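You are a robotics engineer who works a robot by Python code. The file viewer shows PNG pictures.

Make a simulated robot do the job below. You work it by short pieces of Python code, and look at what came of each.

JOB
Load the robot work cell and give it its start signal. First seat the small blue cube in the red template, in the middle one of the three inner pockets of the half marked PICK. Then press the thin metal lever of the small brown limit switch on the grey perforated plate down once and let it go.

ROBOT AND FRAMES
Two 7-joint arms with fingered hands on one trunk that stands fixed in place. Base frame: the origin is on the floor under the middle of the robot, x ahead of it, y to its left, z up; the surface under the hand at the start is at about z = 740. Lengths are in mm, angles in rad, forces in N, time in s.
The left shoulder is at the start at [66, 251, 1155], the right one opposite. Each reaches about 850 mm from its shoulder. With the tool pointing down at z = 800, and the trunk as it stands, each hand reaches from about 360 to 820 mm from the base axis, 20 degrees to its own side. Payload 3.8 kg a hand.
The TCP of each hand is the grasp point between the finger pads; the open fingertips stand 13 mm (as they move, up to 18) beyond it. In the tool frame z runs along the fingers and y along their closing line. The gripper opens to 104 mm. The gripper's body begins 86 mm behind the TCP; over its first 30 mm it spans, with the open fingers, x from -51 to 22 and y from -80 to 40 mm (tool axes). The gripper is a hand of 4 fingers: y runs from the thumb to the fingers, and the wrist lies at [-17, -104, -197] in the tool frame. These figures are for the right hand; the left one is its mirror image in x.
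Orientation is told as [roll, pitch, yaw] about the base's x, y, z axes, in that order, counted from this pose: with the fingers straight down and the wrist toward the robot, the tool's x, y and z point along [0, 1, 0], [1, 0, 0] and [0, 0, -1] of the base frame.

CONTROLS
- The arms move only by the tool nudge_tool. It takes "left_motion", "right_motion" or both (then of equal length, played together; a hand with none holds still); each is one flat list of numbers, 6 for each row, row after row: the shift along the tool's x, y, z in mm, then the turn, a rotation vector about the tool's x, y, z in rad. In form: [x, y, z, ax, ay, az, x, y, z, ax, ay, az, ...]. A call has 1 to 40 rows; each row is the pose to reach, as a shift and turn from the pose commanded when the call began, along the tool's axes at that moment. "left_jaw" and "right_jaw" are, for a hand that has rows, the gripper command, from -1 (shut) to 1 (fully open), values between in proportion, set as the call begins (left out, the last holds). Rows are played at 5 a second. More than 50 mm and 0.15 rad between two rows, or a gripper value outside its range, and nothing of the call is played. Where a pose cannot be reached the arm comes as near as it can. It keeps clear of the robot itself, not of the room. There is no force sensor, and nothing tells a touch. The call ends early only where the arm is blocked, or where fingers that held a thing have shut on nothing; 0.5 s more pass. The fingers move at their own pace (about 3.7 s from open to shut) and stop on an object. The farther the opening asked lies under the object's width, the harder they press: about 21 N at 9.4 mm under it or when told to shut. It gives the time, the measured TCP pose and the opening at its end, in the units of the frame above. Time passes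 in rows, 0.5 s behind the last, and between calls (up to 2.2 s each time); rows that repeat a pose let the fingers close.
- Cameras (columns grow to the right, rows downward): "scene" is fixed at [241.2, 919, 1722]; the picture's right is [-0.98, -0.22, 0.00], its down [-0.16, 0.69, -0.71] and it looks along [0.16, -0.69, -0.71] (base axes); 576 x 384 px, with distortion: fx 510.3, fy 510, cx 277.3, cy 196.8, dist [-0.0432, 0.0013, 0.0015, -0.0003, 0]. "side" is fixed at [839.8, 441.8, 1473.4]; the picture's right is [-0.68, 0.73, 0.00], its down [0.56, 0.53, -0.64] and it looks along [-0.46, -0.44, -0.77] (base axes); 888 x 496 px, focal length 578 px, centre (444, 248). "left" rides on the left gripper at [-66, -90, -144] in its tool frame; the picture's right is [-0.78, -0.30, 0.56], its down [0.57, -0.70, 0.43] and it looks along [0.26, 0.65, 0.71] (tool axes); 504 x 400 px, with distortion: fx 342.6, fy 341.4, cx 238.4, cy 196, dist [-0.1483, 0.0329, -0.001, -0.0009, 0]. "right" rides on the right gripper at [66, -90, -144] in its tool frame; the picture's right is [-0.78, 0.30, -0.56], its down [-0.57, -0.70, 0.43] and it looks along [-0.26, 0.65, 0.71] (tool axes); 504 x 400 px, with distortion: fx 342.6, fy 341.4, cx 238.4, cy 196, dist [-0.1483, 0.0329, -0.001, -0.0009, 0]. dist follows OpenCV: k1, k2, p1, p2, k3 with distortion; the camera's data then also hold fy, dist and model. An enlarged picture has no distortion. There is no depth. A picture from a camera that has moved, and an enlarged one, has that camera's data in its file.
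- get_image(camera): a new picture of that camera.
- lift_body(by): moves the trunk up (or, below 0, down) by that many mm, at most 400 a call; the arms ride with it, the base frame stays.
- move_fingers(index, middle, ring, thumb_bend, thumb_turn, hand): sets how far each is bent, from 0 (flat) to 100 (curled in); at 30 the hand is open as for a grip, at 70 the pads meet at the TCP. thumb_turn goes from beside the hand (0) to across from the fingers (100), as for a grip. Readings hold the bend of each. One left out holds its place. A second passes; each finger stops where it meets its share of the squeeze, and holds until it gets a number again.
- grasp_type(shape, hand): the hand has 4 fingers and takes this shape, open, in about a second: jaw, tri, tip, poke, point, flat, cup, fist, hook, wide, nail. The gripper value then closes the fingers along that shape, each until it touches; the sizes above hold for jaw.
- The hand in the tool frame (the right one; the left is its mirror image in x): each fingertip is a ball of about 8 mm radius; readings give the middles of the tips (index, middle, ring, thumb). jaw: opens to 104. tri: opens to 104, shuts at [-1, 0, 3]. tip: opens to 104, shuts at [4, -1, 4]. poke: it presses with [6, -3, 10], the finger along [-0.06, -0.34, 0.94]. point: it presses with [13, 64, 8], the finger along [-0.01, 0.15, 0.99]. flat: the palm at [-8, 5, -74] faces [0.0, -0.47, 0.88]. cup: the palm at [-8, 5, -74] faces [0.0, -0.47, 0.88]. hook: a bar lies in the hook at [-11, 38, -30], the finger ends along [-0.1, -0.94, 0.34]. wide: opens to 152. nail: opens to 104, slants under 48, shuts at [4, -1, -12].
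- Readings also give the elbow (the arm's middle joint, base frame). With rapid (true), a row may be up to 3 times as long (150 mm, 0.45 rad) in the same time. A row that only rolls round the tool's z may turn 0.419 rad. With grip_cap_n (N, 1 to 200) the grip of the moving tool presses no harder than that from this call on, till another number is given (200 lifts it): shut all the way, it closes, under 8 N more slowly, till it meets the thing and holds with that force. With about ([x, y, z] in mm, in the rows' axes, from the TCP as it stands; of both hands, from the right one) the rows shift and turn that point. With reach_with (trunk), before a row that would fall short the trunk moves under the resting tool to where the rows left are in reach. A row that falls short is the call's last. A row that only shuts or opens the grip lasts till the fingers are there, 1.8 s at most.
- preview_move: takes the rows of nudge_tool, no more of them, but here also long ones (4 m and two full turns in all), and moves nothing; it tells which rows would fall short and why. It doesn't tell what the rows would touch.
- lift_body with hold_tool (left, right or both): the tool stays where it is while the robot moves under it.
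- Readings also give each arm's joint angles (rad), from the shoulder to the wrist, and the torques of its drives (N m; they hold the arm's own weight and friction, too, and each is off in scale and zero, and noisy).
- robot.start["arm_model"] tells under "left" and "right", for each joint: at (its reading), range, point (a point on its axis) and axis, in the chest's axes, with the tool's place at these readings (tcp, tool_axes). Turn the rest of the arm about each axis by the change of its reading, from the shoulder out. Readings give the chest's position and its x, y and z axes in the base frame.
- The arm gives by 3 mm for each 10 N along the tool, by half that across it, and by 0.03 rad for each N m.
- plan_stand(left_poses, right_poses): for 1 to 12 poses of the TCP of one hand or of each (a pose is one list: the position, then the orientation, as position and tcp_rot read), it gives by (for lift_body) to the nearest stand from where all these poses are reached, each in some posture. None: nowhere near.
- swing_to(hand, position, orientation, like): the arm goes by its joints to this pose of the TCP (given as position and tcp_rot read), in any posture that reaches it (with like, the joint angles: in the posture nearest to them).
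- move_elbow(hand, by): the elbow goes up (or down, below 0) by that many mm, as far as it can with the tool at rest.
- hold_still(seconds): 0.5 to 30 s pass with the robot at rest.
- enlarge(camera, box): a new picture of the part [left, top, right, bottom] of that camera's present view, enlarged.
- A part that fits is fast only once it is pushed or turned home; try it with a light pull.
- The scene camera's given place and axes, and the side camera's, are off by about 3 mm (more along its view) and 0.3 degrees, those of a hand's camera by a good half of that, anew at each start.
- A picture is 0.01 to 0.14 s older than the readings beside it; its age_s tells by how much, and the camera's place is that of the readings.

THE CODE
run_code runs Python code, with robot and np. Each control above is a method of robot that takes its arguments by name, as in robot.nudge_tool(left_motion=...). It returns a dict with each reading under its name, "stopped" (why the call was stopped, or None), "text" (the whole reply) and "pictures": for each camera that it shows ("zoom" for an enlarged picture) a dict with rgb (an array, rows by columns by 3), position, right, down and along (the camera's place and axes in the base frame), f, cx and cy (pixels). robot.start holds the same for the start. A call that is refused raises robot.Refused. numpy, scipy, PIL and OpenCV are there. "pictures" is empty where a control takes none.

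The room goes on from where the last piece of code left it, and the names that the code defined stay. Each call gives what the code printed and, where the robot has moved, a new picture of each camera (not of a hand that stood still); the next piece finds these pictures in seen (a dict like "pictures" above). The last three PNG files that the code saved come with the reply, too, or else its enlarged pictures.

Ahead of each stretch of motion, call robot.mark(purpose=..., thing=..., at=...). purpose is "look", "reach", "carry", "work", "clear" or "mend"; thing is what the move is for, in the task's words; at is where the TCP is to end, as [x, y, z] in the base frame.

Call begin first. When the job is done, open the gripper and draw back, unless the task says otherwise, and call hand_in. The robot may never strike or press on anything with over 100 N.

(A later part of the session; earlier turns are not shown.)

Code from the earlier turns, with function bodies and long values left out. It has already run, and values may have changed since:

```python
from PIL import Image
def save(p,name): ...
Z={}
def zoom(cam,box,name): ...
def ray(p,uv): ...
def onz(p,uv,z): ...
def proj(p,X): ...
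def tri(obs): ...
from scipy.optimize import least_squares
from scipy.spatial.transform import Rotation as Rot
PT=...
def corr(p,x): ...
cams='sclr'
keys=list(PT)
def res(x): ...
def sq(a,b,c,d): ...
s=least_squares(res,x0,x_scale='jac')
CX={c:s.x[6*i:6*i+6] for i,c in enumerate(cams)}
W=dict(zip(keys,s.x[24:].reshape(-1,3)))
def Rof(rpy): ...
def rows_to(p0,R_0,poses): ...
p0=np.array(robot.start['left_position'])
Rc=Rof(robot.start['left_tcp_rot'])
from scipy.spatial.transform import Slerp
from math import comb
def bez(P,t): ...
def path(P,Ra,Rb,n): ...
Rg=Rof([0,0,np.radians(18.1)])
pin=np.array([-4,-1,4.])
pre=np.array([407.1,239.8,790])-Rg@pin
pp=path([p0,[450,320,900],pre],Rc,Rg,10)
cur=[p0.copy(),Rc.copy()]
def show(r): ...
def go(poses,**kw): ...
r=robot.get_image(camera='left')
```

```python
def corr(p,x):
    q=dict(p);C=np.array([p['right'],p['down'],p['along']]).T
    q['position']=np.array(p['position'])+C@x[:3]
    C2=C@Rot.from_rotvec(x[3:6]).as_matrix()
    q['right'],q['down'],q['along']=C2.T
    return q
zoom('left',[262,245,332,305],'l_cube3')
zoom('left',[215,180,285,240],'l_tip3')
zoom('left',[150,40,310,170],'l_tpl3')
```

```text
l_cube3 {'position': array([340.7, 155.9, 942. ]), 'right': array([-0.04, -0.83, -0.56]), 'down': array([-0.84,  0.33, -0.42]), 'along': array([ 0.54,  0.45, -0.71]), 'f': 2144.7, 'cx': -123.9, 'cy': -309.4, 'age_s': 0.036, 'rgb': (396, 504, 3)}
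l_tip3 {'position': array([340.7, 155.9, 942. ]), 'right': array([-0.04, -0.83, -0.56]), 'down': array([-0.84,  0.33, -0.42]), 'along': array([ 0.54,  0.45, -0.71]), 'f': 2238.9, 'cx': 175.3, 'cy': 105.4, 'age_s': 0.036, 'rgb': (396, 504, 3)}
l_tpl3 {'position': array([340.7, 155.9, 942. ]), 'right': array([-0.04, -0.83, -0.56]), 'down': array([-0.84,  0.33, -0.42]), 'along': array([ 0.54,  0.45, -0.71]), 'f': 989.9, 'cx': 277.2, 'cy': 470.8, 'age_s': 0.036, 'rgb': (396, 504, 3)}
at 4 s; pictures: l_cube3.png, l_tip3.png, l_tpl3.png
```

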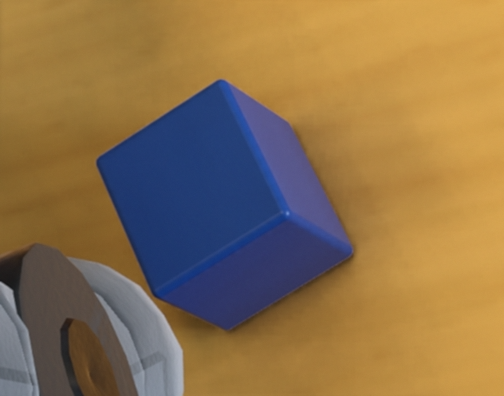

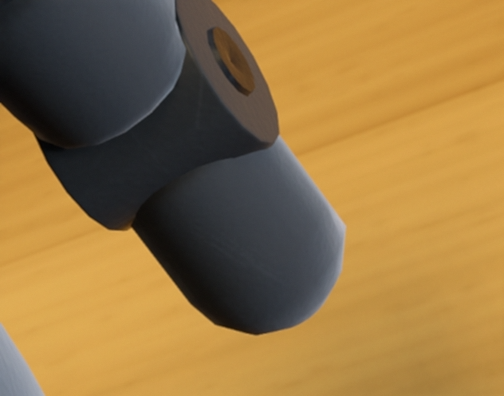

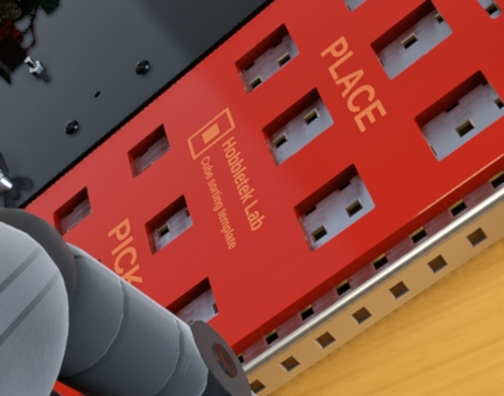

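```python
PT['cA'].append(('l_cube3',(287,215)));PT['cB'].append(('l_cube3',(154,296)));PT['cC'].append(('l_cube3',(95,160)));PT['cD'].append(('l_cube3',(222,78)));PT['cBb'].append(('l_cube3',(228,332)))
PT['pD'].append(('l_tpl3',(183,194)));PT['pA'].append(('l_tpl3',(193,225)));PT['pB'].append(('l_tpl3',(153,255)));PT['pC'].append(('l_tpl3',(144,223)))
def fit():
    global keys,CX,W,s
    keys=list(PT)
    x0=np.r_[np.zeros(24),np.concatenate([tri(PT[k])[0] for k in keys])]
    s=least_squares(res,x0,x_scale='jac');print(s.cost)
    CX={c:s.x[6*i:6*i+6] for i,c in enumerate(cams)}
    for c in cams: print(c,CX[c][:3],np.degrees(CX[c][3:]))
    W=dict(zip(keys,s.x[24:].reshape(-1,3)))
    for k in keys: print(k,W[k])
    sq(*[W['c'+k] for k in 'ABCD']);sq(*[W['p'+k] for k in 'ABCD'])
fit()
pm=np.array([407.3,243.7,797.7]);Rm=Rof([-.002,.001,.311])
print(proj(corr(Z['l_tip3'],CX['l']),pm+Rm@[-9.1,24.2,3.6]),proj(corr(Z['c_cube2'],CX['c']),pm+Rm@[-.1,-25.8,3.5]))
print(Rm.T@(Z['l_tip3']['position']-pm), Rc.T@(Z['l_cube']['position']-p0))
print(robot.preview_move(left_motion=[0,0,0,0,0,0])['text'])
print(pm+Rm@[-9.1,24.2,3.6],pm+Rm@[-.1,-25.8,3.5])
```

```text
27.672134029380313
s [ 0.22 -0.11 -1.66] [-0.12 -0.11 -0.07]
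c [-0.67 -1.85  1.83] [ 0.07 -0.05  0.14]
l [-0.5   2.82 -0.8 ] [ 0.03 -0.2  -0.04]
r [-1.   -1.26  0.05] [ 0.05 -0.12  0.04]
cA [402.22 231.91 757.33]
cB [397.45 246.5  757.41]
cC [412.18 251.27 757.48]
cD [417.04 236.61 757.42]
cCb [412.1  251.56 741.76]
cBb [397.55 246.54 741.42]
pA [583.16 301.51 759.34]
pB [579.08 318.7  759.21]
pC [596.56 322.88 759.37]
pD [600.51 305.5  759.46]
levtip [564.02  44.67 798.42]
levhinge [553.37  91.77 786.71]
h10 [588.42  56.2  754.38]
h30 [613.23  62.03 754.41]
h50 [638.14  67.57 754.41]
h0N [494.37 412.06 754.29]
h2N [519.23 417.69 754.42]
centre [407.22 241.57 757.41] size 15.515351465463509 15.399713768960526 yaw 17.792712077429375 18.21601230143597
centre [589.82 312.15 759.34] size 17.89061355719683 17.750941339655053 yaw 13.214557553595709 13.085186571044527
[264.81 227.44] [335.41 185.56]
[ -63.5   -90.42 -144.08] [ -62.82  -90.91 -145.14]
every row is in reach
left fingertips at the last pose, as now bent (base frame): [[431.0, 243.0, 792.0], [398.0, 253.0, 841.0], [389.0, 270.0, 850.0], [380.0, 236.0, 793.0]]
[433.12 242.43 794.09] [382.77 235.7  794.23]
at 4 s; pictures: scene, side
```

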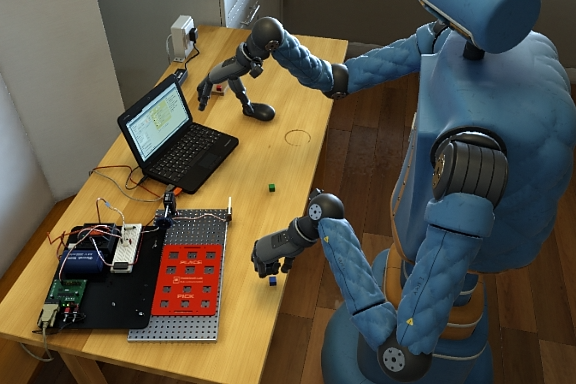

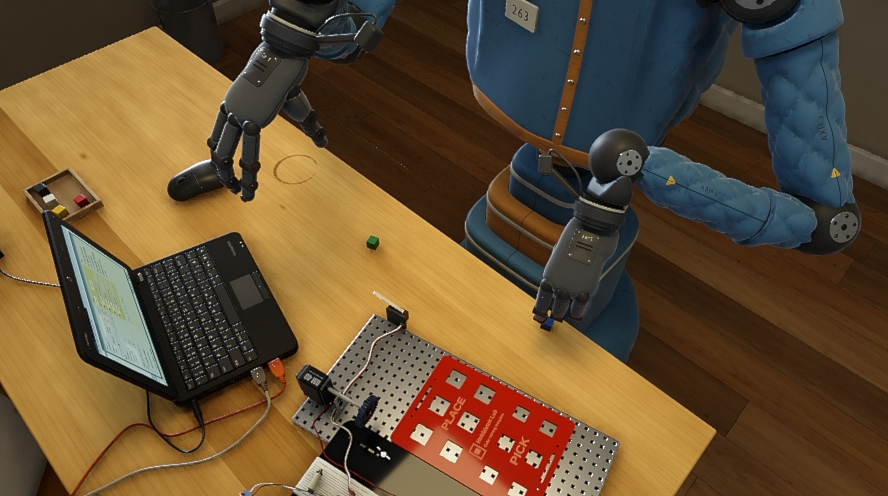

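```python
r=robot.get_image(camera='left');print(r.keys()); print(seen.keys())
FIX=[('l_tip3',(251,243),pm+[0,0,-.7]+Rm@[-8.9,24.2,3.6],8),('c_cube2',(339,191),pm+[0,0,-.7]+Rm@[0,-25.8,3.5],4)]
_res=res
def res(x):
    r=list(_res(x))
    for n,uv,P,sg in FIX:
        i=cams.index(n[0]);r+=list((proj(corr(Z[n],x[6*i:6*i+6]),P)-uv)/sg)
    return np.array(r)
fit()
```

```text
dict_keys(['stopped', 'text', 'taken', 'pictures'])
dict_keys(['scene', 'right', 'left', 'side'])
29.59224242677609
s [-0.16 -0.18 -1.35] [-0.12 -0.14 -0.07]
c [-0.78 -2.23  2.71] [ 0.08 -0.06  0.14]
l [ 0.29  2.3  -0.67] [ 0.06 -0.24 -0.06]
r [-0.54 -1.25  0.39] [ 0.06 -0.08  0.03]
cA [402.74 231.15 757.32]
cB [397.97 245.72 757.39]
cC [412.69 250.51 757.47]
cD [417.54 235.85 757.41]
cCb [412.61 250.8  741.75]
cBb [398.08 245.78 741.42]
pA [583.6  300.79 759.39]
pB [579.52 317.98 759.26]
pC [596.99 322.16 759.43]
pD [600.95 304.79 759.52]
levtip [564.5   44.02 798.45]
levhinge [553.86  91.1  786.74]
h10 [588.91  55.53 754.42]
h30 [613.73  61.37 754.46]
h50 [638.63  66.91 754.46]
h0N [494.82 411.27 754.31]
h2N [519.67 416.91 754.45]
centre [407.73 240.81 757.4 ] size 15.506856329391411 15.38924695495536 yaw 17.815916627116838 18.225317412009172
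centre [590.26 311.43 759.4 ] size 17.88593099266192 17.744656058774954 yaw 13.237212287855034 13.097260491453358
at 4 s; pictures: none, as the robot has not moved
```

```python
cur[0]=np.array([407.2,243.7,797.0])
Rg2=Rof([0,0,np.radians(32.3)]);pin=np.array([-4.1,-.8,3.6])
g=np.array([407.7,240.8,752.8])-Rg2@pin;print(g)
pp=path([cur[0],g+[0,0,20],g],cur[1],Rg2,6)
pv=robot.preview_move(left_motion=rows_to(*cur,pp))['text'];print(pv)
if 'every row' in pv:
    robot.mark(purpose='reach',thing='small blue cube',at=[float(a) for a in g])
    r=go(pp)
    zoom('left',[200,205,320,325],'l_g');zoom('scene',[248,260,299,294],'c_g');zoom('side',[510,295,590,345],'s_g')
```

```text
[406.19 244.69 756.4 ]
every row is in reach
left fingertips at the last pose, as now bent (base frame): [[429.0, 250.0, 751.0], [395.0, 252.0, 800.0], [382.0, 266.0, 809.0], [382.0, 231.0, 752.0]]
stopped None
time_s 5.5
left_position [404.3, 246.9, 755.1]
left_tcp_rot [-0.005, 0.0, 0.564]
left_grip_width 34.2
left_bend [57.0, 93.0, 95.0, 57.0, 100.0]
left_fingertips [[-9.1, 24.2, 3.6], [11.2, -4.3, -45.5], [30.3, -7.8, -53.6], [-0.1, -25.8, 3.5]]
left_joint angles [0.18, 0.59, -0.611, 2.279, -0.11, -1.759, 1.265]
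left_joint torques [6.38, 3.23, 2.94, 5.47, -0.66, 0.25, 0.22]
chest position [50.4, 0.7, 1156.1]
l_g {'position': array([361.3, 143.2, 900.8]), 'right': array([ 0.16, -0.82, -0.55]), 'down': array([-0.9 ,  0.11, -0.42]), 'along': array([ 0.41,  0.57, -0.72]), 'f': 1086.7, 'cx': 180.4, 'cy': -28.8, 'age_s': 0.042, 'rgb': (396, 504, 3)}
c_g {'position': array([ 241.2,  919. , 1722. ]), 'right': array([-0.98, -0.22,  0.  ]), 'down': array([-0.16,  0.69, -0.71]), 'along': array([ 0.16, -0.69, -0.71]), 'f': 5746.0, 'cx': 330.5, 'cy': -712.0, 'age_s': 0.03, 'rgb': (384, 576, 3)}
s_g {'position': array([ 839.8,  441.8, 1473.4]), 'right': array([-0.68,  0.73,  0.  ]), 'down': array([ 0.56,  0.53, -0.64]), 'along': array([-0.46, -0.44, -0.77]), 'f': 5729.6, 'cx': -607.5, 'cy': -466.2, 'age_s': 0.038, 'rgb': (496, 888, 3)}
at 6 s; pictures: scene, left, side, l_g.png, c_g.png, s_g.png
```

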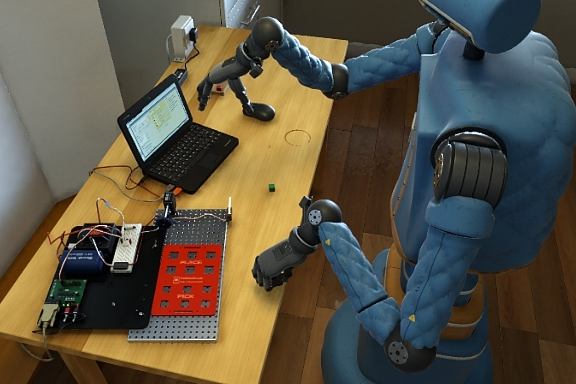

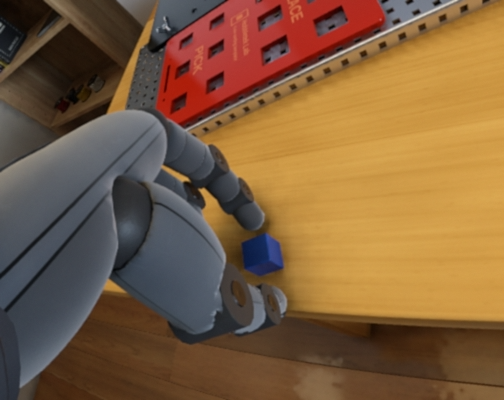

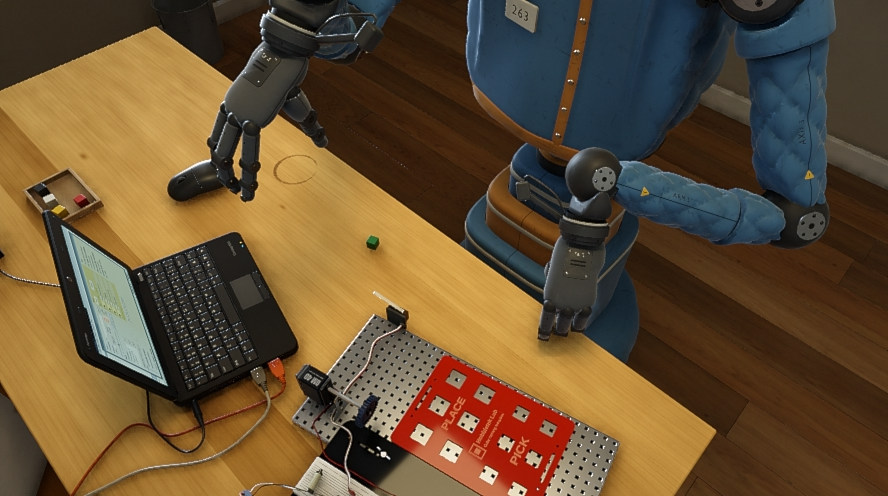

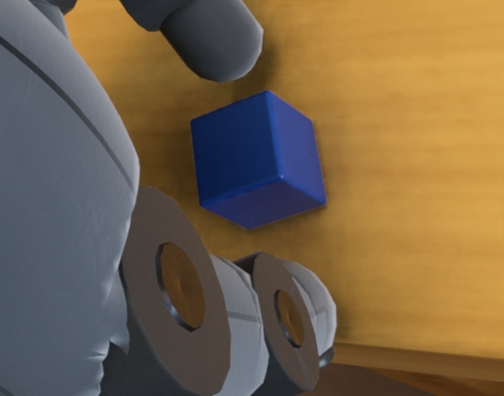

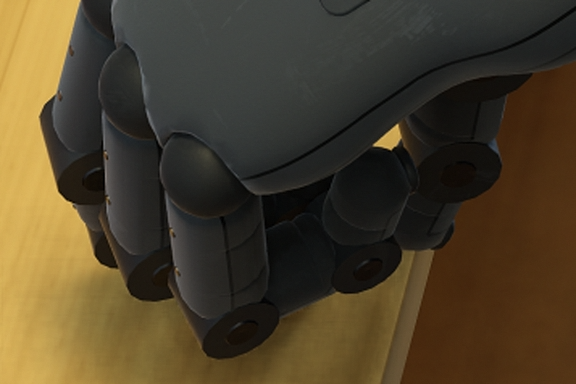

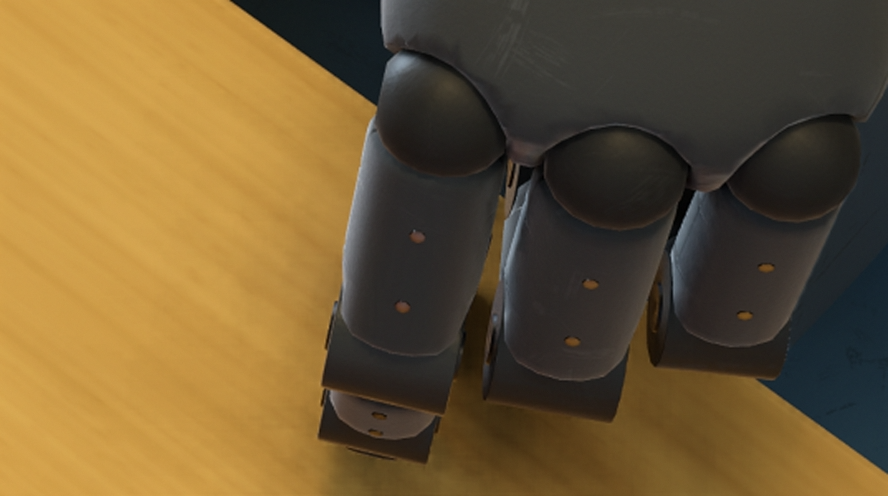

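```python
import cv2
p=zoom('left',[228,225,298,281],'l_g2')
def cube_pts(a,rb=0.6):
    # rounded cube sample points
    P=[]
    dirs=np.array([[x,y,z] for x in(0,.5,1) for y in(0,.5,1) for z in(0,.5,1) if max(x,y,z)==1]);dirs=dirs/np.linalg.norm(dirs,axis=1)[:,None]
    for sx in(-1,1):
        for sy in(-1,1):
            for sz in(-1,1):
                P.append((a/2-rb+rb*dirs)*[sx,sy,sz])
    return np.concatenate(P)
def pnp(p,obs,a,c0,yaw0):
    def f(x):
        R=Rot.from_euler('xyz',x[3:]).as_matrix()
        return np.concatenate([proj(p,x[:3]+R@(np.array(k)*a/2))-uv for k,uv in obs])
    s=least_squares(f,np.r_[c0,0,0,yaw0],x_scale='jac');print('cube',s.x[:3],np.degrees(s.x[3:]),'cost',s.cost);return s.x
obs=[((1,-1,1),(268,90)),((-1,-1,1),(282,178)),((-1,1,1),(199,204)),((1,1,1),(190,121)),((1,-1,-1),(312,121)),((-1,-1,-1),(327,205)),((-1,1,-1),(248,230))]
pm=np.array(r['left_position']);Rm=Rof(r['left_tcp_rot'])
for a in(15.3,15.5,15.7):
    x=pnp(corr(Z['l_g'],CX['l']),obs,a,[407,241,749],.31);print(Rm.T@(x[:3]-pm))
print(Rm.T@(Z['l_g']['position']-pm), Rm.T@np.array([p['right'],p['down'],p['along']]).T)
print(proj(corr(Z['l_g'],CX['l']),pm+Rm@[-9.1,24.2,3.6]))
```

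```text
l_g2 {'position': array([361.3, 143.2, 900.8]), 'right': array([ 0.16, -0.82, -0.55]), 'down': array([-0.9 ,  0.11, -0.42]), 'along': array([ 0.41,  0.57, -0.72]), 'f': 2357.7, 'cx': 79.9, 'cy': -200.6, 'age_s': 0.042, 'rgb': (396, 504, 3)}
cube [406.34 239.25 749.76] [ 0.14  0.14 17.8 ] cost 2.217198268471923
[-7.53 -2.36  5.38]
cube [406.96 240.52 747.8 ] [ 0.14  0.14 17.8 ] cost 2.2171982684714138
[-6.78 -1.17  7.34]
cube [407.58 241.78 745.83] [ 0.14  0.14 17.8 ] cost 2.2171982684719707
[-6.04  0.03  9.3 ]
[ -65.38  -91.78 -145.37] [[-0.78  0.57  0.27]
 [-0.3  -0.7   0.65]
 [ 0.56  0.42  0.72]]
[209.72  34.91]
at 6 s; pictures: l_g2.png
```

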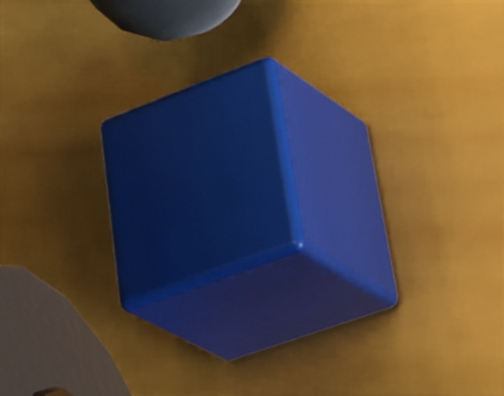

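```python
g2=cur[0]+cur[1]@[-2.1,0,-1.2]
robot.mark(purpose='reach',thing='small blue cube',at=[float(a) for a in g])
r=go([(g2,Rg2)]*2,left_jaw=-1,grip_cap_n=10)
p=zoom('left',[218,218,298,282],'l_h')
```

```text
stopped None
time_s 6.4
left_position [405.0, 242.6, 756.6]
left_tcp_rot [-0.003, 0.0, 0.563]
left_grip_width 14.7
left_bend [65.0, 93.0, 95.0, 64.0, 100.0]
left_fingertips [[-8.7, 13.5, 3.9], [11.2, -4.3, -45.5], [30.3, -7.8, -53.6], [0.1, -17.2, 2.8]]
left_joint angles [0.19, 0.581, -0.616, 2.274, -0.112, -1.765, 1.262]
left_joint torques [6.38, 3.26, 3.27, 5.55, -0.6, 0.32, 0.22]
chest position [50.4, 0.8, 1156.1]
l_h {'position': array([364.2, 140.3, 901.2]), 'right': array([ 0.16, -0.82, -0.55]), 'down': array([-0.9 ,  0.11, -0.43]), 'along': array([ 0.41,  0.57, -0.72]), 'f': 2070.5, 'cx': 131.2, 'cy': -133.9, 'age_s': 0.024, 'rgb': (396, 504, 3)}
at 6 s; pictures: scene, left, side, l_h.png
```

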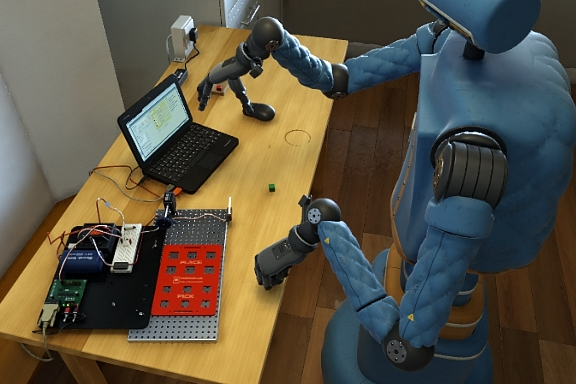

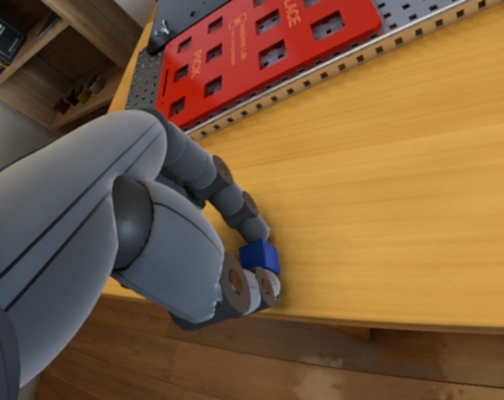

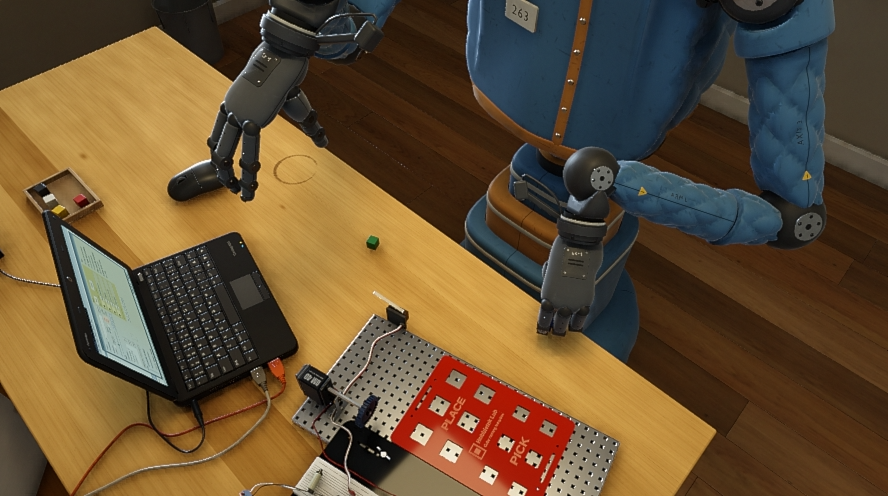

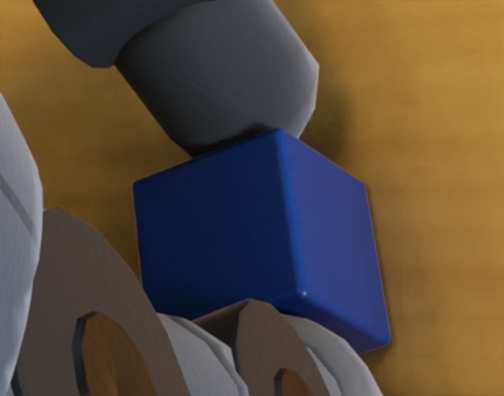

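```python
obs=[((1,-1,1),(279,127)),((-1,-1,1),(304,295)),((1,1,1),(133,182)),((1,-1,-1),(365,185)),((-1,-1,-1),(391,344))]
x=pnp(corr(Z['l_h'],CX['l']),obs,15.4,[407,241,749],.31)
poc=np.array([590.26,311.43,759.4]);cub=np.array([407.7,240.8,749.5])
off=Rg2.T@(cub-cur[0])+[0,-1,0];print(off)
Rp=Rof([0,0,np.radians(32.3-4.9)])
hov=poc+[0,0,7.8+14]-Rp@off;print(hov)
pp=path([cur[0],cur[0]+[0,0,70],hov+[0,0,45],hov],cur[1],Rp,14)
pv=robot.preview_move(left_motion=rows_to(*cur,pp))['text'];print(pv)
if 'every row' in pv and abs(np.degrees(x[3]))<4 and abs(np.degrees(x[4]))<4:
    robot.mark(purpose='carry',thing='small blue cube',at=[float(a) for a in hov])
    r=go(pp)
    zoom('left',[218,218,318,298],'l_p');zoom('scene',[160,268,220,308],'c_p');zoom('left',[170,150,420,350],'l_pw')
```

```text
cube [407.33 238.87 748.5 ] [-0.03  0.16 17.43] cost 1.1634498993753706
[-2.  -1.8  8.1]
[590.94 314.03 789.3 ]
every row is in reach
left fingertips at the last pose, as now bent (base frame): [[605.0, 313.0, 784.0], [580.0, 322.0, 833.0], [569.0, 337.0, 842.0], [574.0, 306.0, 785.0]]
stopped None
time_s 9.6
left_position [588.9, 313.8, 788.0]
left_tcp_rot [-0.004, 0.004, 0.48]
left_grip_width 8.6
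left_bend [66.0, 100.0, 100.0, 66.0, 100.0]
left_fingertips [[-8.4, 12.1, 5.4], [11.7, -2.0, -58.2], [30.1, -3.7, -64.2], [-1.2, -13.8, 2.5]]
left_joint angles [0.618, 0.543, -0.487, 1.71, 0.188, -1.504, 0.929]
left_joint torques [13.08, 3.55, 4.57, 5.81, -0.57, 0.51, 0.22]
chest position [50.8, 1.1, 1156.6]
l_p {'position': array([539.7, 213.7, 934.6]), 'right': array([ 0.09, -0.83, -0.55]), 'down': array([-0.89,  0.18, -0.42]), 'along': array([ 0.45,  0.53, -0.72]), 'f': 1639.2, 'cx': 106.4, 'cy': -106.1, 'age_s': 0.032, 'rgb': (396, 504, 3)}
c_p {'position': array([ 241.2,  919. , 1722. ]), 'right': array([-0.98, -0.22,  0.  ]), 'down': array([-0.16,  0.69, -0.71]), 'along': array([ 0.16, -0.69, -0.71]), 'f': 4863.8, 'cx': 1122.2, 'cy': -679.7, 'age_s': 0.019, 'rgb': (384, 576, 3)}
l_pw {'position': array([539.7, 213.7, 934.6]), 'right': array([ 0.09, -0.83, -0.55]), 'down': array([-0.89,  0.18, -0.42]), 'along': array([ 0.45,  0.53, -0.72]), 'f': 628.4, 'cx': 136.7, 'cy': 88.3, 'age_s': 0.032, 'rgb': (396, 504, 3)}
at 10 s; pictures: scene, left, side, l_p.png, c_p.png, l_pw.png
```

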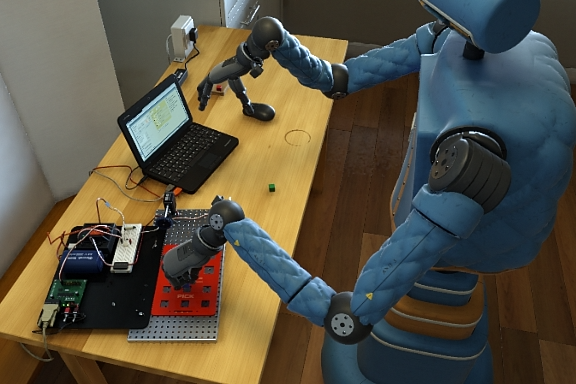

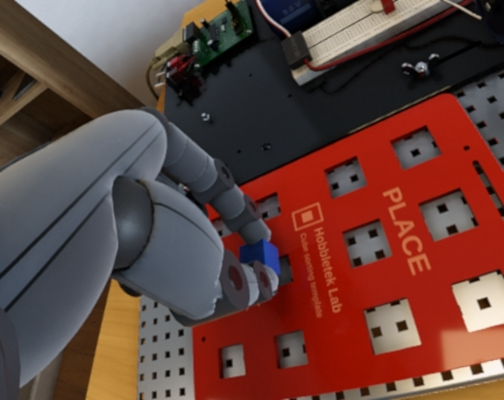

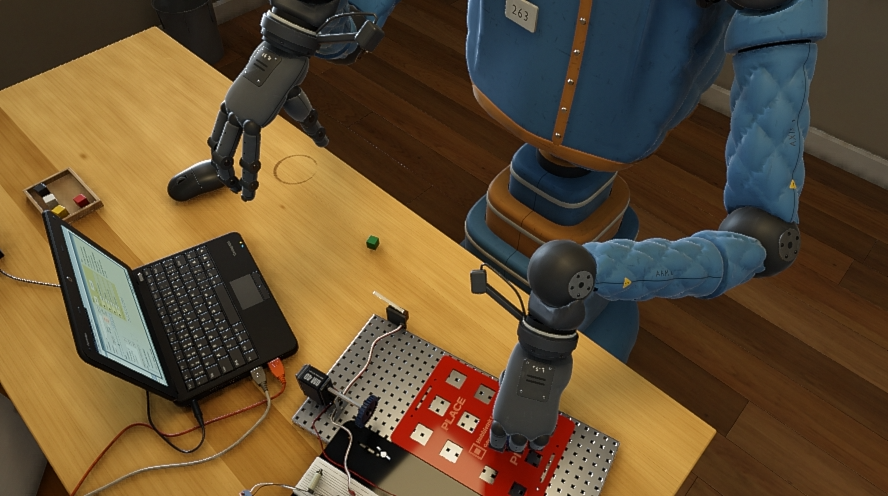

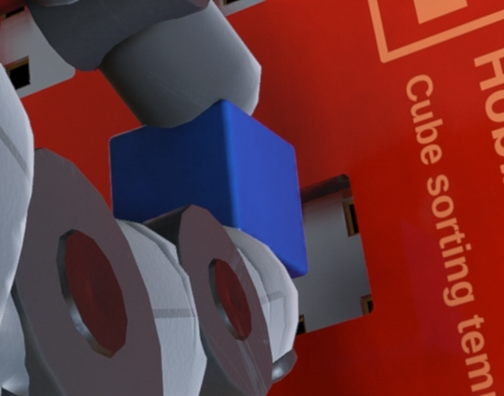

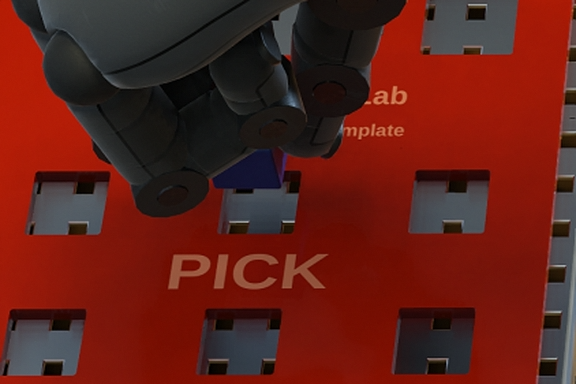

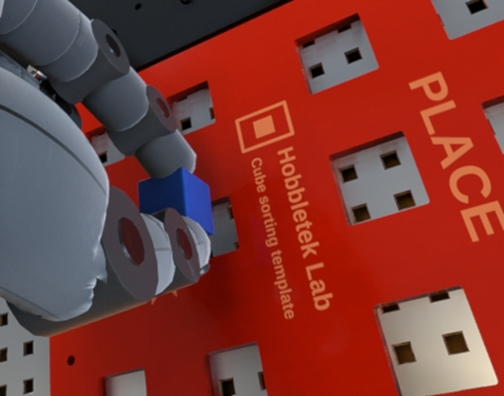

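```python
zoom('scene',[174,279,201,297],'c_p2');zoom('left',[232,232,302,288],'l_p2');zoom('left',[265,130,500,375],'l_pw2')
for n in('c_p2','l_p2','l_pw2'):
    Image.fromarray(Z[n]['rgb']).resize((Z[n]['rgb'].shape[1]*2,Z[n]['rgb'].shape[0]*2),Image.BICUBIC).point(lambda v:255*(v/255)**.7).save(n+'x.png')
```

```text
c_p2 {'position': array([ 241.2,  919. , 1722. ]), 'right': array([-0.98, -0.22,  0.  ]), 'down': array([-0.16,  0.69, -0.71]), 'along': array([ 0.16, -0.69, -0.71]), 'f': 7603.8, 'cx': 1628.7, 'cy': -1170.0, 'age_s': 0.019, 'rgb': (384, 576, 3)}
l_p2 {'position': array([539.7, 213.7, 934.6]), 'right': array([ 0.09, -0.83, -0.55]), 'down': array([-0.89,  0.18, -0.42]), 'along': array([ 0.45,  0.53, -0.72]), 'f': 2345.7, 'cx': 52.5, 'cy': -248.1, 'age_s': 0.032, 'rgb': (396, 504, 3)}
l_pw2 {'position': array([539.7, 213.7, 934.6]), 'right': array([ 0.09, -0.83, -0.55]), 'down': array([-0.89,  0.18, -0.42]), 'along': array([ 0.45,  0.53, -0.72]), 'f': 485.0, 'cx': 63.6, 'cy': 103.0, 'age_s': 0.032, 'rgb': (396, 504, 3)}
at 10 s; pictures: c_p2x.png, l_p2x.png, l_pw2x.png
```

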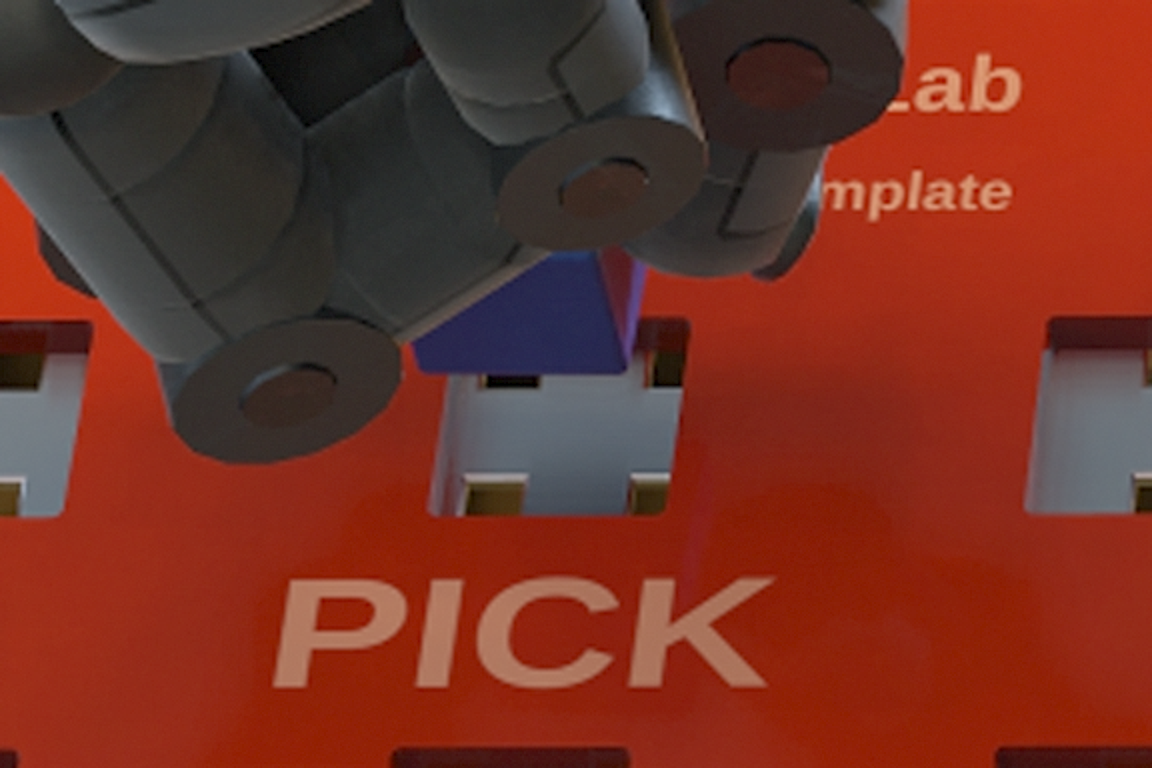

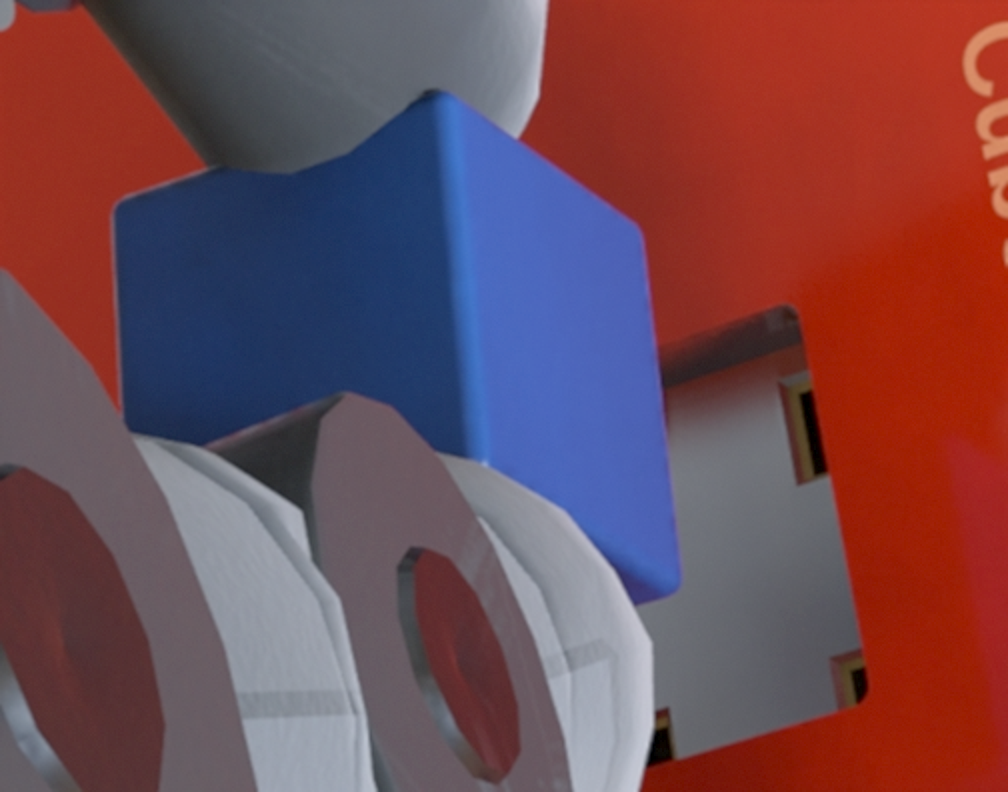

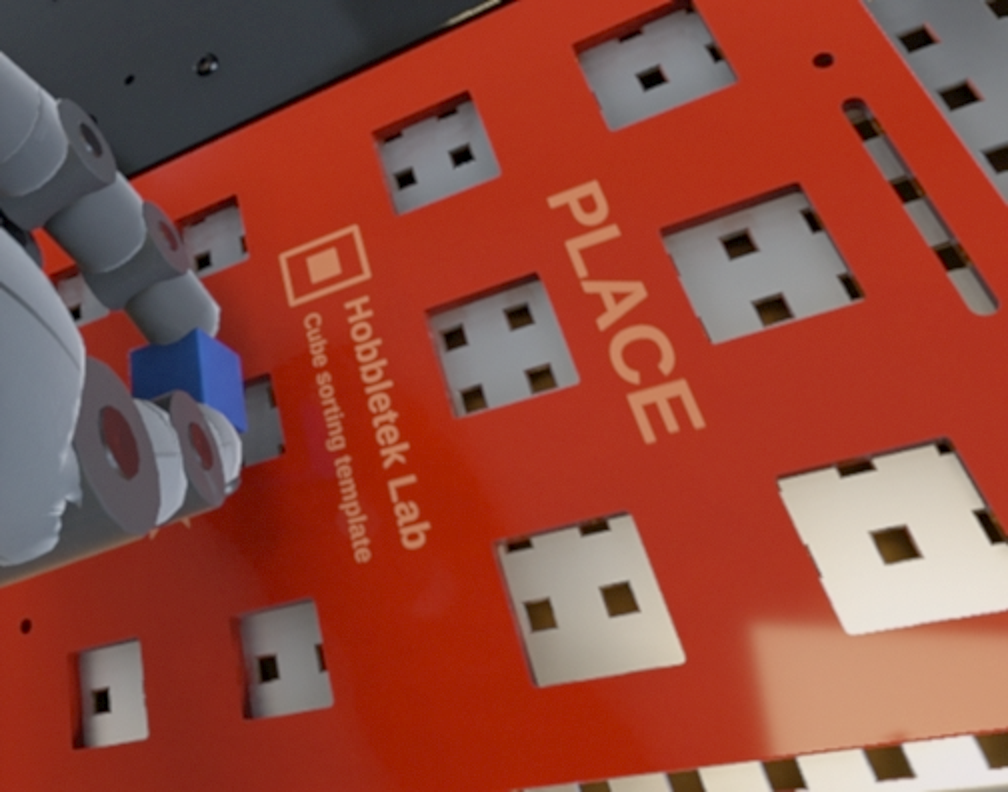

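```python
S=corr(Z['s_tpl'],CX['s'])
m=[((337,223),(580,384)),((381,248),(456,418)),((353,296),(426,311)),((307,270),(538,272)),
((387,137),(686,663)),((432,160),(536,688)),((407,206),(496,539)),((360,182),(629,512)),
((283,315),(501,176)),((328,342),(398,216)),((297,392),(373,133)),((250,365),(469,91)),
((502,205),(333,707)),((541,225),(243,720)),((523,263),(232,614)),((483,243),(316,599)),((163,241),(823,60)),((627,338),(26,626))]
TP=[onz(S,a,759.4) for a,b in m]
ob=[('l_pw2',P,np.array(b)/2) for P,(a,b) in zip(TP,m)]+[('l_p2',W['pD'],np.array([796,303])/2),('l_p2',W['pA'],np.array([869,701])/2)]
def campose(ob):
    f=lambda x:np.concatenate([(proj(corr(Z[n],x),P)-uv)*(500/Z[n]['f'])**.5 for n,P,uv in ob])
    s=least_squares(f,CX['l'],x_scale='jac');print('cam',s.x[:3],np.degrees(s.x[3:]),s.cost,s.fun[-4:]);return s.x
xl=campose(ob)
C2=corr(Z['c_p2'],CX['c']);print([2*proj(C2,W['p'+k]) for k in 'ABCD'])
def pnp2(obs,c0,yaw0):
    def f(x):
        R=Rot.from_euler('xyz',x[3:6]).as_matrix()
        return np.concatenate([proj(p,x[:3]+R@(np.array(k)*x[6]/2))-np.array(uv)/2 for p,k,uv in obs])
    s=least_squares(f,np.r_[c0,0,0,yaw0,15.4],x_scale='jac');print('cube',s.x[:3],np.degrees(s.x[3:6]),s.x[6],'cost',s.cost,s.fun);return s.x
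L2=corr(Z['l_p2'],xl)
o=[(L2,(1,-1,1),(437,88)),(L2,(1,1,1),(113,204)),(L2,(1,-1,-1),(642,228)),(L2,(-1,-1,-1),(682,590)),(L2,(-1,-1,1),(480,463)),
(C2,(1,1,-1),(419,372)),(C2,(-1,1,-1),(626,372)),(C2,(-1,1,1),(596,258))]
xc=pnp2(o,[590,311,780],.23)
```

```text
cam [-4.72  4.27 -0.15] [ 0.57  0.42 -0.37] 59.87238967808436 [ 1.42 -0.48  2.88 -0.11]
[array([690.69, 316.08]), array([665.84, 512.01]), array([426.66, 513.91]), array([456.6 , 316.56])]
cube [590.23 310.87 782.7 ] [-1.71  1.94 10.79] 15.370788175977518 cost 8.920116639878845 [ 2.26 -0.13 -1.01  0.57 -0.99 -0.57  0.89 -0.79 -1.16  0.74  1.8  -0.12  0.16  0.51 -1.78 -0.22]
at 10 s; pictures: none, as the robot has not moved
```

```python
Rt=Rot.from_euler('z',13.05,degrees=True).as_matrix()
for n,P,uv in ob: print(n,Rt.T@(P-poc),Rt.T@(onz(corr(Z[n],CX['l']),uv,759.4)-poc),proj(corr(Z[n],xl),P)-uv)
```

```text
l_pw2 [-12.59 -63.44   0.  ] [-12.95 -66.73   0.  ] [-1.89  1.74]
l_pw2 [-12.25 -42.85   0.  ] [-12.49 -44.96   0.  ] [1.91 0.97]
l_pw2 [ 11.01 -43.11   0.  ] [  9.23 -45.34   0.  ] [ 0.26 -2.  ]
l_pw2 [ 10.93 -64.24   0.  ] [  9.23 -66.89   0.  ] [-1.3  -1.34]
l_pw2 [-56.74 -63.68   0.  ] [-56.81 -66.6    0.  ] [-0.26  0.98]
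l_pw2 [-57.   -42.48   0.  ] [-56.75 -44.82   0.  ] [2.45 2.04]
l_pw2 [-33.6  -42.09   0.  ] [-34.15 -45.56   0.  ] [-2.02  0.57]
l_pw2 [-33.12 -63.85   0.  ] [-34.84 -66.72   0.  ] [-2.21 -3.57]
l_pw2 [ 31.79 -63.37   0.  ] [ 31.13 -66.87   0.  ] [-2.53  2.54]
l_pw2 [ 32.22 -42.72   0.  ] [ 31.3  -45.46   0.  ] [-0.44  0.98]
l_pw2 [ 55.26 -43.59   0.  ] [ 53.17 -45.47   0.  ] [ 0.7  -1.35]
l_pw2 [ 55.44 -64.56   0.  ] [ 53.13 -66.99   0.  ] [-1.09 -0.89]
l_pw2 [-53.74  -8.48   0.  ] [-54.45 -10.95   0.  ] [ 1.08 -0.64]
l_pw2 [-53.95   9.06   0.  ] [-53.98   6.53   0.  ] [1.06 1.81]
l_pw2 [-35.59   9.61   0.  ] [-36.25   5.65   0.  ] [-2.65  0.82]
l_pw2 [-35.05  -8.04   0.  ] [-36.99 -11.64   0.  ] [-2.62 -3.24]
l_pw2 [  29.87 -120.85    0.  ] [  29.01 -122.11    0.  ] [1.59 0.82]
l_pw2 [-28.46  57.98   0.  ] [-29.24  54.97   0.  ] [-1.08  0.52]
l_p2 [ 8.91 -8.88  0.12] [  7.98 -11.21   0.  ] [ 3.08 -1.05]
l_p2 [-8.89 -8.87 -0.01] [ -9.61 -11.06   0.  ] [ 6.24 -0.25]
at 10 s; pictures: none, as the robot has not moved
```

```python
def holes(p,pc):
    im=cv2.resize(np.asarray(p['rgb']),None,fx=3,fy=3,interpolation=cv2.INTER_CUBIC).astype(float)
    red=(im[...,0]-im[...,1])
    mk=(red<62).astype(np.uint8)
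    cs,_=cv2.findContours(mk,cv2.RETR_LIST,cv2.CHAIN_APPROX_NONE);out=[]
    for c in cs:
        if len(c)<150: continue
        uv=(c[:,0,:]+.5)/3
        uv=uv[::max(1,len(uv)//120)]
        Q=np.array([Rt.T@(onz(pc,q,759.4)-poc) for q in uv])[:,:2]
        e=Q.max(0)-Q.min(0)
        if 16.5<e.min() and e.max()<25 and abs(e[0]-e[1])<2:
            c0=(Q.max(0)+Q.min(0))/2
            def f(x):
                R=np.array([[np.cos(x[3]),-np.sin(x[3])],[np.sin(x[3]),np.cos(x[3])]]);return np.abs((Q-x[:2])@R).max(1)-x[2]/2
            s=least_squares(f,np.r_[c0,e.mean(),0],loss='soft_l1',f_scale=.15)
            if np.std(s.fun)<.4: print(s.x[:3],round(np.degrees(s.x[3]),2),round(np.std(s.fun),2));out.append((s.x,uv))
    return out
Hs=holes(Z['s_tpl'],S);print();Hl=holes(Z['l_pw2'],corr(Z['l_pw2'],xl));print();Hc=holes(Z['c_tpl'],corr(Z['c_tpl'],CX['c']))
```

```text
[45.69  0.03 17.79] -0.28 0.1
[ 0.37 38.5  17.45] 0.08 0.13
[ 43.87 -53.75  22.47] -0.15 0.09
[ 0.24  0.2  17.42] -0.05 0.13
[ 43.73 -97.03  22.15] -0.23 0.1
[-44.43  38.62  17.33] -0.21 0.08
[ -0.42 -53.61  22.02] -0.06 0.08
[-44.59   0.28  17.33] -0.15 0.08
[ -0.62 -96.96  21.95] -0.19 0.08
[-44.79 -53.52  21.89] -0.26 0.07
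[-44.97 -96.88  21.86] -0.1 0.07

[-45.26 -53.1   22.11] -0.57 0.11
[ -0.93 -53.49  21.88] -0.26 0.14
[ -1.07 -96.62  22.2 ] -0.37 0.1
[ 43.53 -53.92  21.66] 0.14 0.22
[ 43.51 -97.19  21.87] 0.13 0.31

[-0.05 38.81 17.12] -0.51 0.11
[45.39 38.49 17.13] -0.19 0.11
[-44.95  39.01  17.17] -0.07 0.11
[45.21  0.12 17.05] 0.27 0.1
[-45.1    0.57  17.01] -0.14 0.1
[-0.2   0.26 17.07] -0.28 0.1
[ -0.91 -53.67  21.59] -0.1 0.09
[ 43.48 -53.88  21.63] 0.35 0.12
[-45.33 -53.41  21.51] 0.01 0.12
[ -1.07 -97.04  21.59] -0.42 0.1
[ 43.32 -97.3   21.53] -0.01 0.12
[-45.49 -96.82  21.6 ] -0.25 0.11
at 10 s; pictures: none, as the robot has not moved
```

```python
from scipy.spatial import ConvexHull
from scipy.ndimage import map_coordinates,gaussian_filter
def edgepts(n,a,b,N=14,w=4):
    im=np.asarray(Z[n]['rgb']).astype(float);a=np.array(a)/2;b=np.array(b)/2
    ch=gaussian_filter(im[...,2]-im[...,0],.6)
    d=(b-a)/np.linalg.norm(b-a);nn=np.array([-d[1],d[0]]);t=np.arange(-w,w+.01,.1);out=[]
    for u in np.linspace(.12,.88,N):
        q=a+(b-a)*u+t[:,None]*nn
        v=map_coordinates(ch,[q[:,1]-.5,q[:,0]-.5],order=3);gq=np.abs(np.gradient(v));gq=np.clip(gq-.5*gq.max(),0,None)
        out.append((q*gq[:,None]).sum(0)/gq.sum())
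    return np.array(out)
def silfit(views,x0):
    def f(x):
        R=Rot.from_euler('xyz',x[3:6]).as_matrix();P=x[:3]+cube_pts(x[6],.6)@R.T;r=[]
        for p,E in views:
            eq=ConvexHull(proj(p,P)).equations
            r.append((E@eq[:,:2].T+eq[:,2]).max(1))
        return np.concatenate(r)
    s=least_squares(f,x0,x_scale=[1,1,1,.05,.05,.05,.5],loss='soft_l1',f_scale=.5,diff_step=None)
    sd=np.sqrt(np.diag(np.linalg.inv(s.jac.T@s.jac)))*.5
    print('cube',s.x[:3],np.degrees(s.x[3:6]),s.x[6],'rms',np.std(s.fun),'sd',sd[:3],np.degrees(sd[3:6]));return s.x
El=np.concatenate([edgepts('l_p2',*e) for e in[((450,92),(638,222)),((643,240),(681,575)),((113,215),(123,400)),((125,199),(205,171),6),((640,602),(675,593),3)]])
Ec=np.concatenate([edgepts('c_p2',*e) for e in[((425,372),(620,372)),((631,355),(646,275),6,2.5),((413,347),(418,368),3,2.5)]])
xs=silfit([(L2,El),(C2,Ec)],np.r_[xc[:6],15.7])
def draw(n,p,x):
    im=cv2.resize(np.asarray(Z[n]['rgb']),None,fx=2,fy=2,interpolation=cv2.INTER_CUBIC);im=(255*(im/255)**.7).astype(np.uint8)
    R=Rot.from_euler('xyz',x[3:6]).as_matrix();K=[np.array([a,b,c]) for a in(-1,1) for b in(-1,1) for c in(-1,1)]
    for i in K:
        for j in K:
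            if np.abs(i-j).sum()==2: cv2.line(im,*[tuple(int(round(v)) for v in 2*proj(p,x[:3]+R@k*x[6]/2)-.5) for k in(i,j)],(0,255,0),1)
    Image.fromarray(im).save(n+'o.png')
draw('l_p2',L2,xs);draw('c_p2',C2,xs)
```

```text
cube [590.27 310.93 782.63] [-1.63  2.25 10.49] 15.750224469782996 rms 0.31845478290991913 sd [0.02 0.02 0.03] [0.26 0.29 0.15]
at 10 s; pictures: l_p2o.png, c_p2o.png
```

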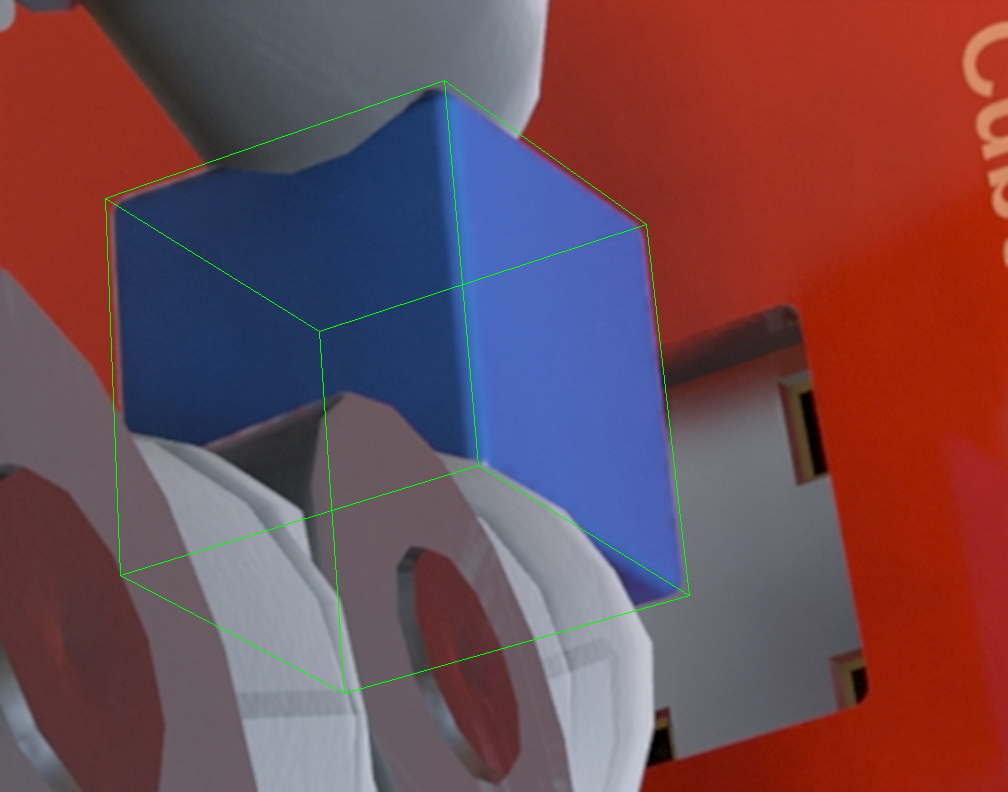

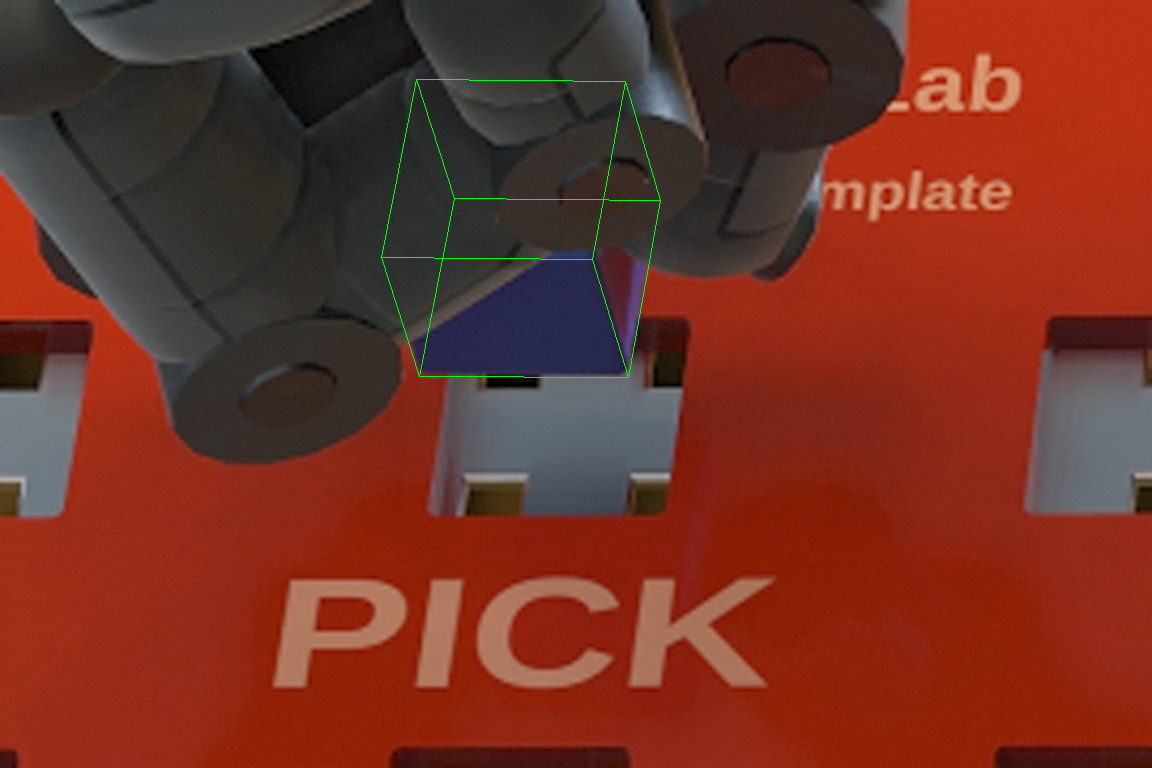

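```python
pc=poc+Rt@[-.1,.24,0];Rw=Rot.from_euler('z',12.9,degrees=True).as_matrix()
def target(xs,cz,rot=True):
    dR=Rw@Rot.from_euler('xyz',xs[3:6]).as_matrix().T if rot else np.eye(3)
    offw=cur[1]@[-4.3,-1,7.5]
    return cur[0]+(np.r_[pc[:2],cz]-xs[:3])+offw-dR@offw,dR@cur[1]
t,Rn=target(xs,759.4+7.9+2.0);print(t-cur[0])
robot.mark(purpose='carry',thing='small blue cube',at=[float(a) for a in t-[0,0,5]])
r=go(path([cur[0],np.r_[t[:2],t[2]+6],t],cur[1],Rn,4))
def big(*ns):
    for n in ns: Image.fromarray(Z[n]['rgb']).resize((Z[n]['rgb'].shape[1]*2,Z[n]['rgb'].shape[0]*2),Image.BICUBIC).point(lambda v:255*(v/255)**.7).save(n+'x.png')
zoom('scene',[174,279,201,297],'c_p3');zoom('left',[232,232,302,288],'l_p3');zoom('left',[265,130,500,375],'l_pw3');big('c_p3','l_p3','l_pw3')
```

```text
[ -0.58   0.39 -13.22]
stopped None
time_s 10.7
left_position [588.9, 313.9, 774.6]
left_tcp_rot [0.018, -0.044, 0.517]
left_grip_width 8.6
left_bend [66.0, 100.0, 100.0, 66.0, 100.0]
left_fingertips [[-8.4, 12.1, 5.4], [11.7, -2.0, -58.2], [30.1, -3.7, -64.2], [-1.2, -13.8, 2.5]]
left_joint angles [0.592, 0.527, -0.513, 1.7, 0.093, -1.482, 0.986]
left_joint torques [12.85, 3.58, 4.45, 5.49, -0.66, 0.5, 0.23]
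chest position [50.8, 1.0, 1156.6]
c_p3 {'position': array([ 241.2,  919. , 1722. ]), 'right': array([-0.98, -0.22,  0.  ]), 'down': array([-0.16,  0.69, -0.71]), 'along': array([ 0.16, -0.69, -0.71]), 'f': 7603.8, 'cx': 1628.7, 'cy': -1170.0, 'age_s': 0.017, 'rgb': (384, 576, 3)}
l_p3 {'position': array([539.5, 206.8, 914.1]), 'right': array([ 0.15, -0.8 , -0.58]), 'down': array([-0.88,  0.16, -0.45]), 'along': array([ 0.45,  0.58, -0.68]), 'f': 2345.7, 'cx': 52.5, 'cy': -248.1, 'age_s': 0.03, 'rgb': (396, 504, 3)}
l_pw3 {'position': array([539.5, 206.8, 914.1]), 'right': array([ 0.15, -0.8 , -0.58]), 'down': array([-0.88,  0.16, -0.45]), 'along': array([ 0.45,  0.58, -0.68]), 'f': 485.0, 'cx': 63.6, 'cy': 103.0, 'age_s': 0.03, 'rgb': (396, 504, 3)}
at 11 s; pictures: scene, left, side, c_p3x.png, l_p3x.png, l_pw3x.png
```

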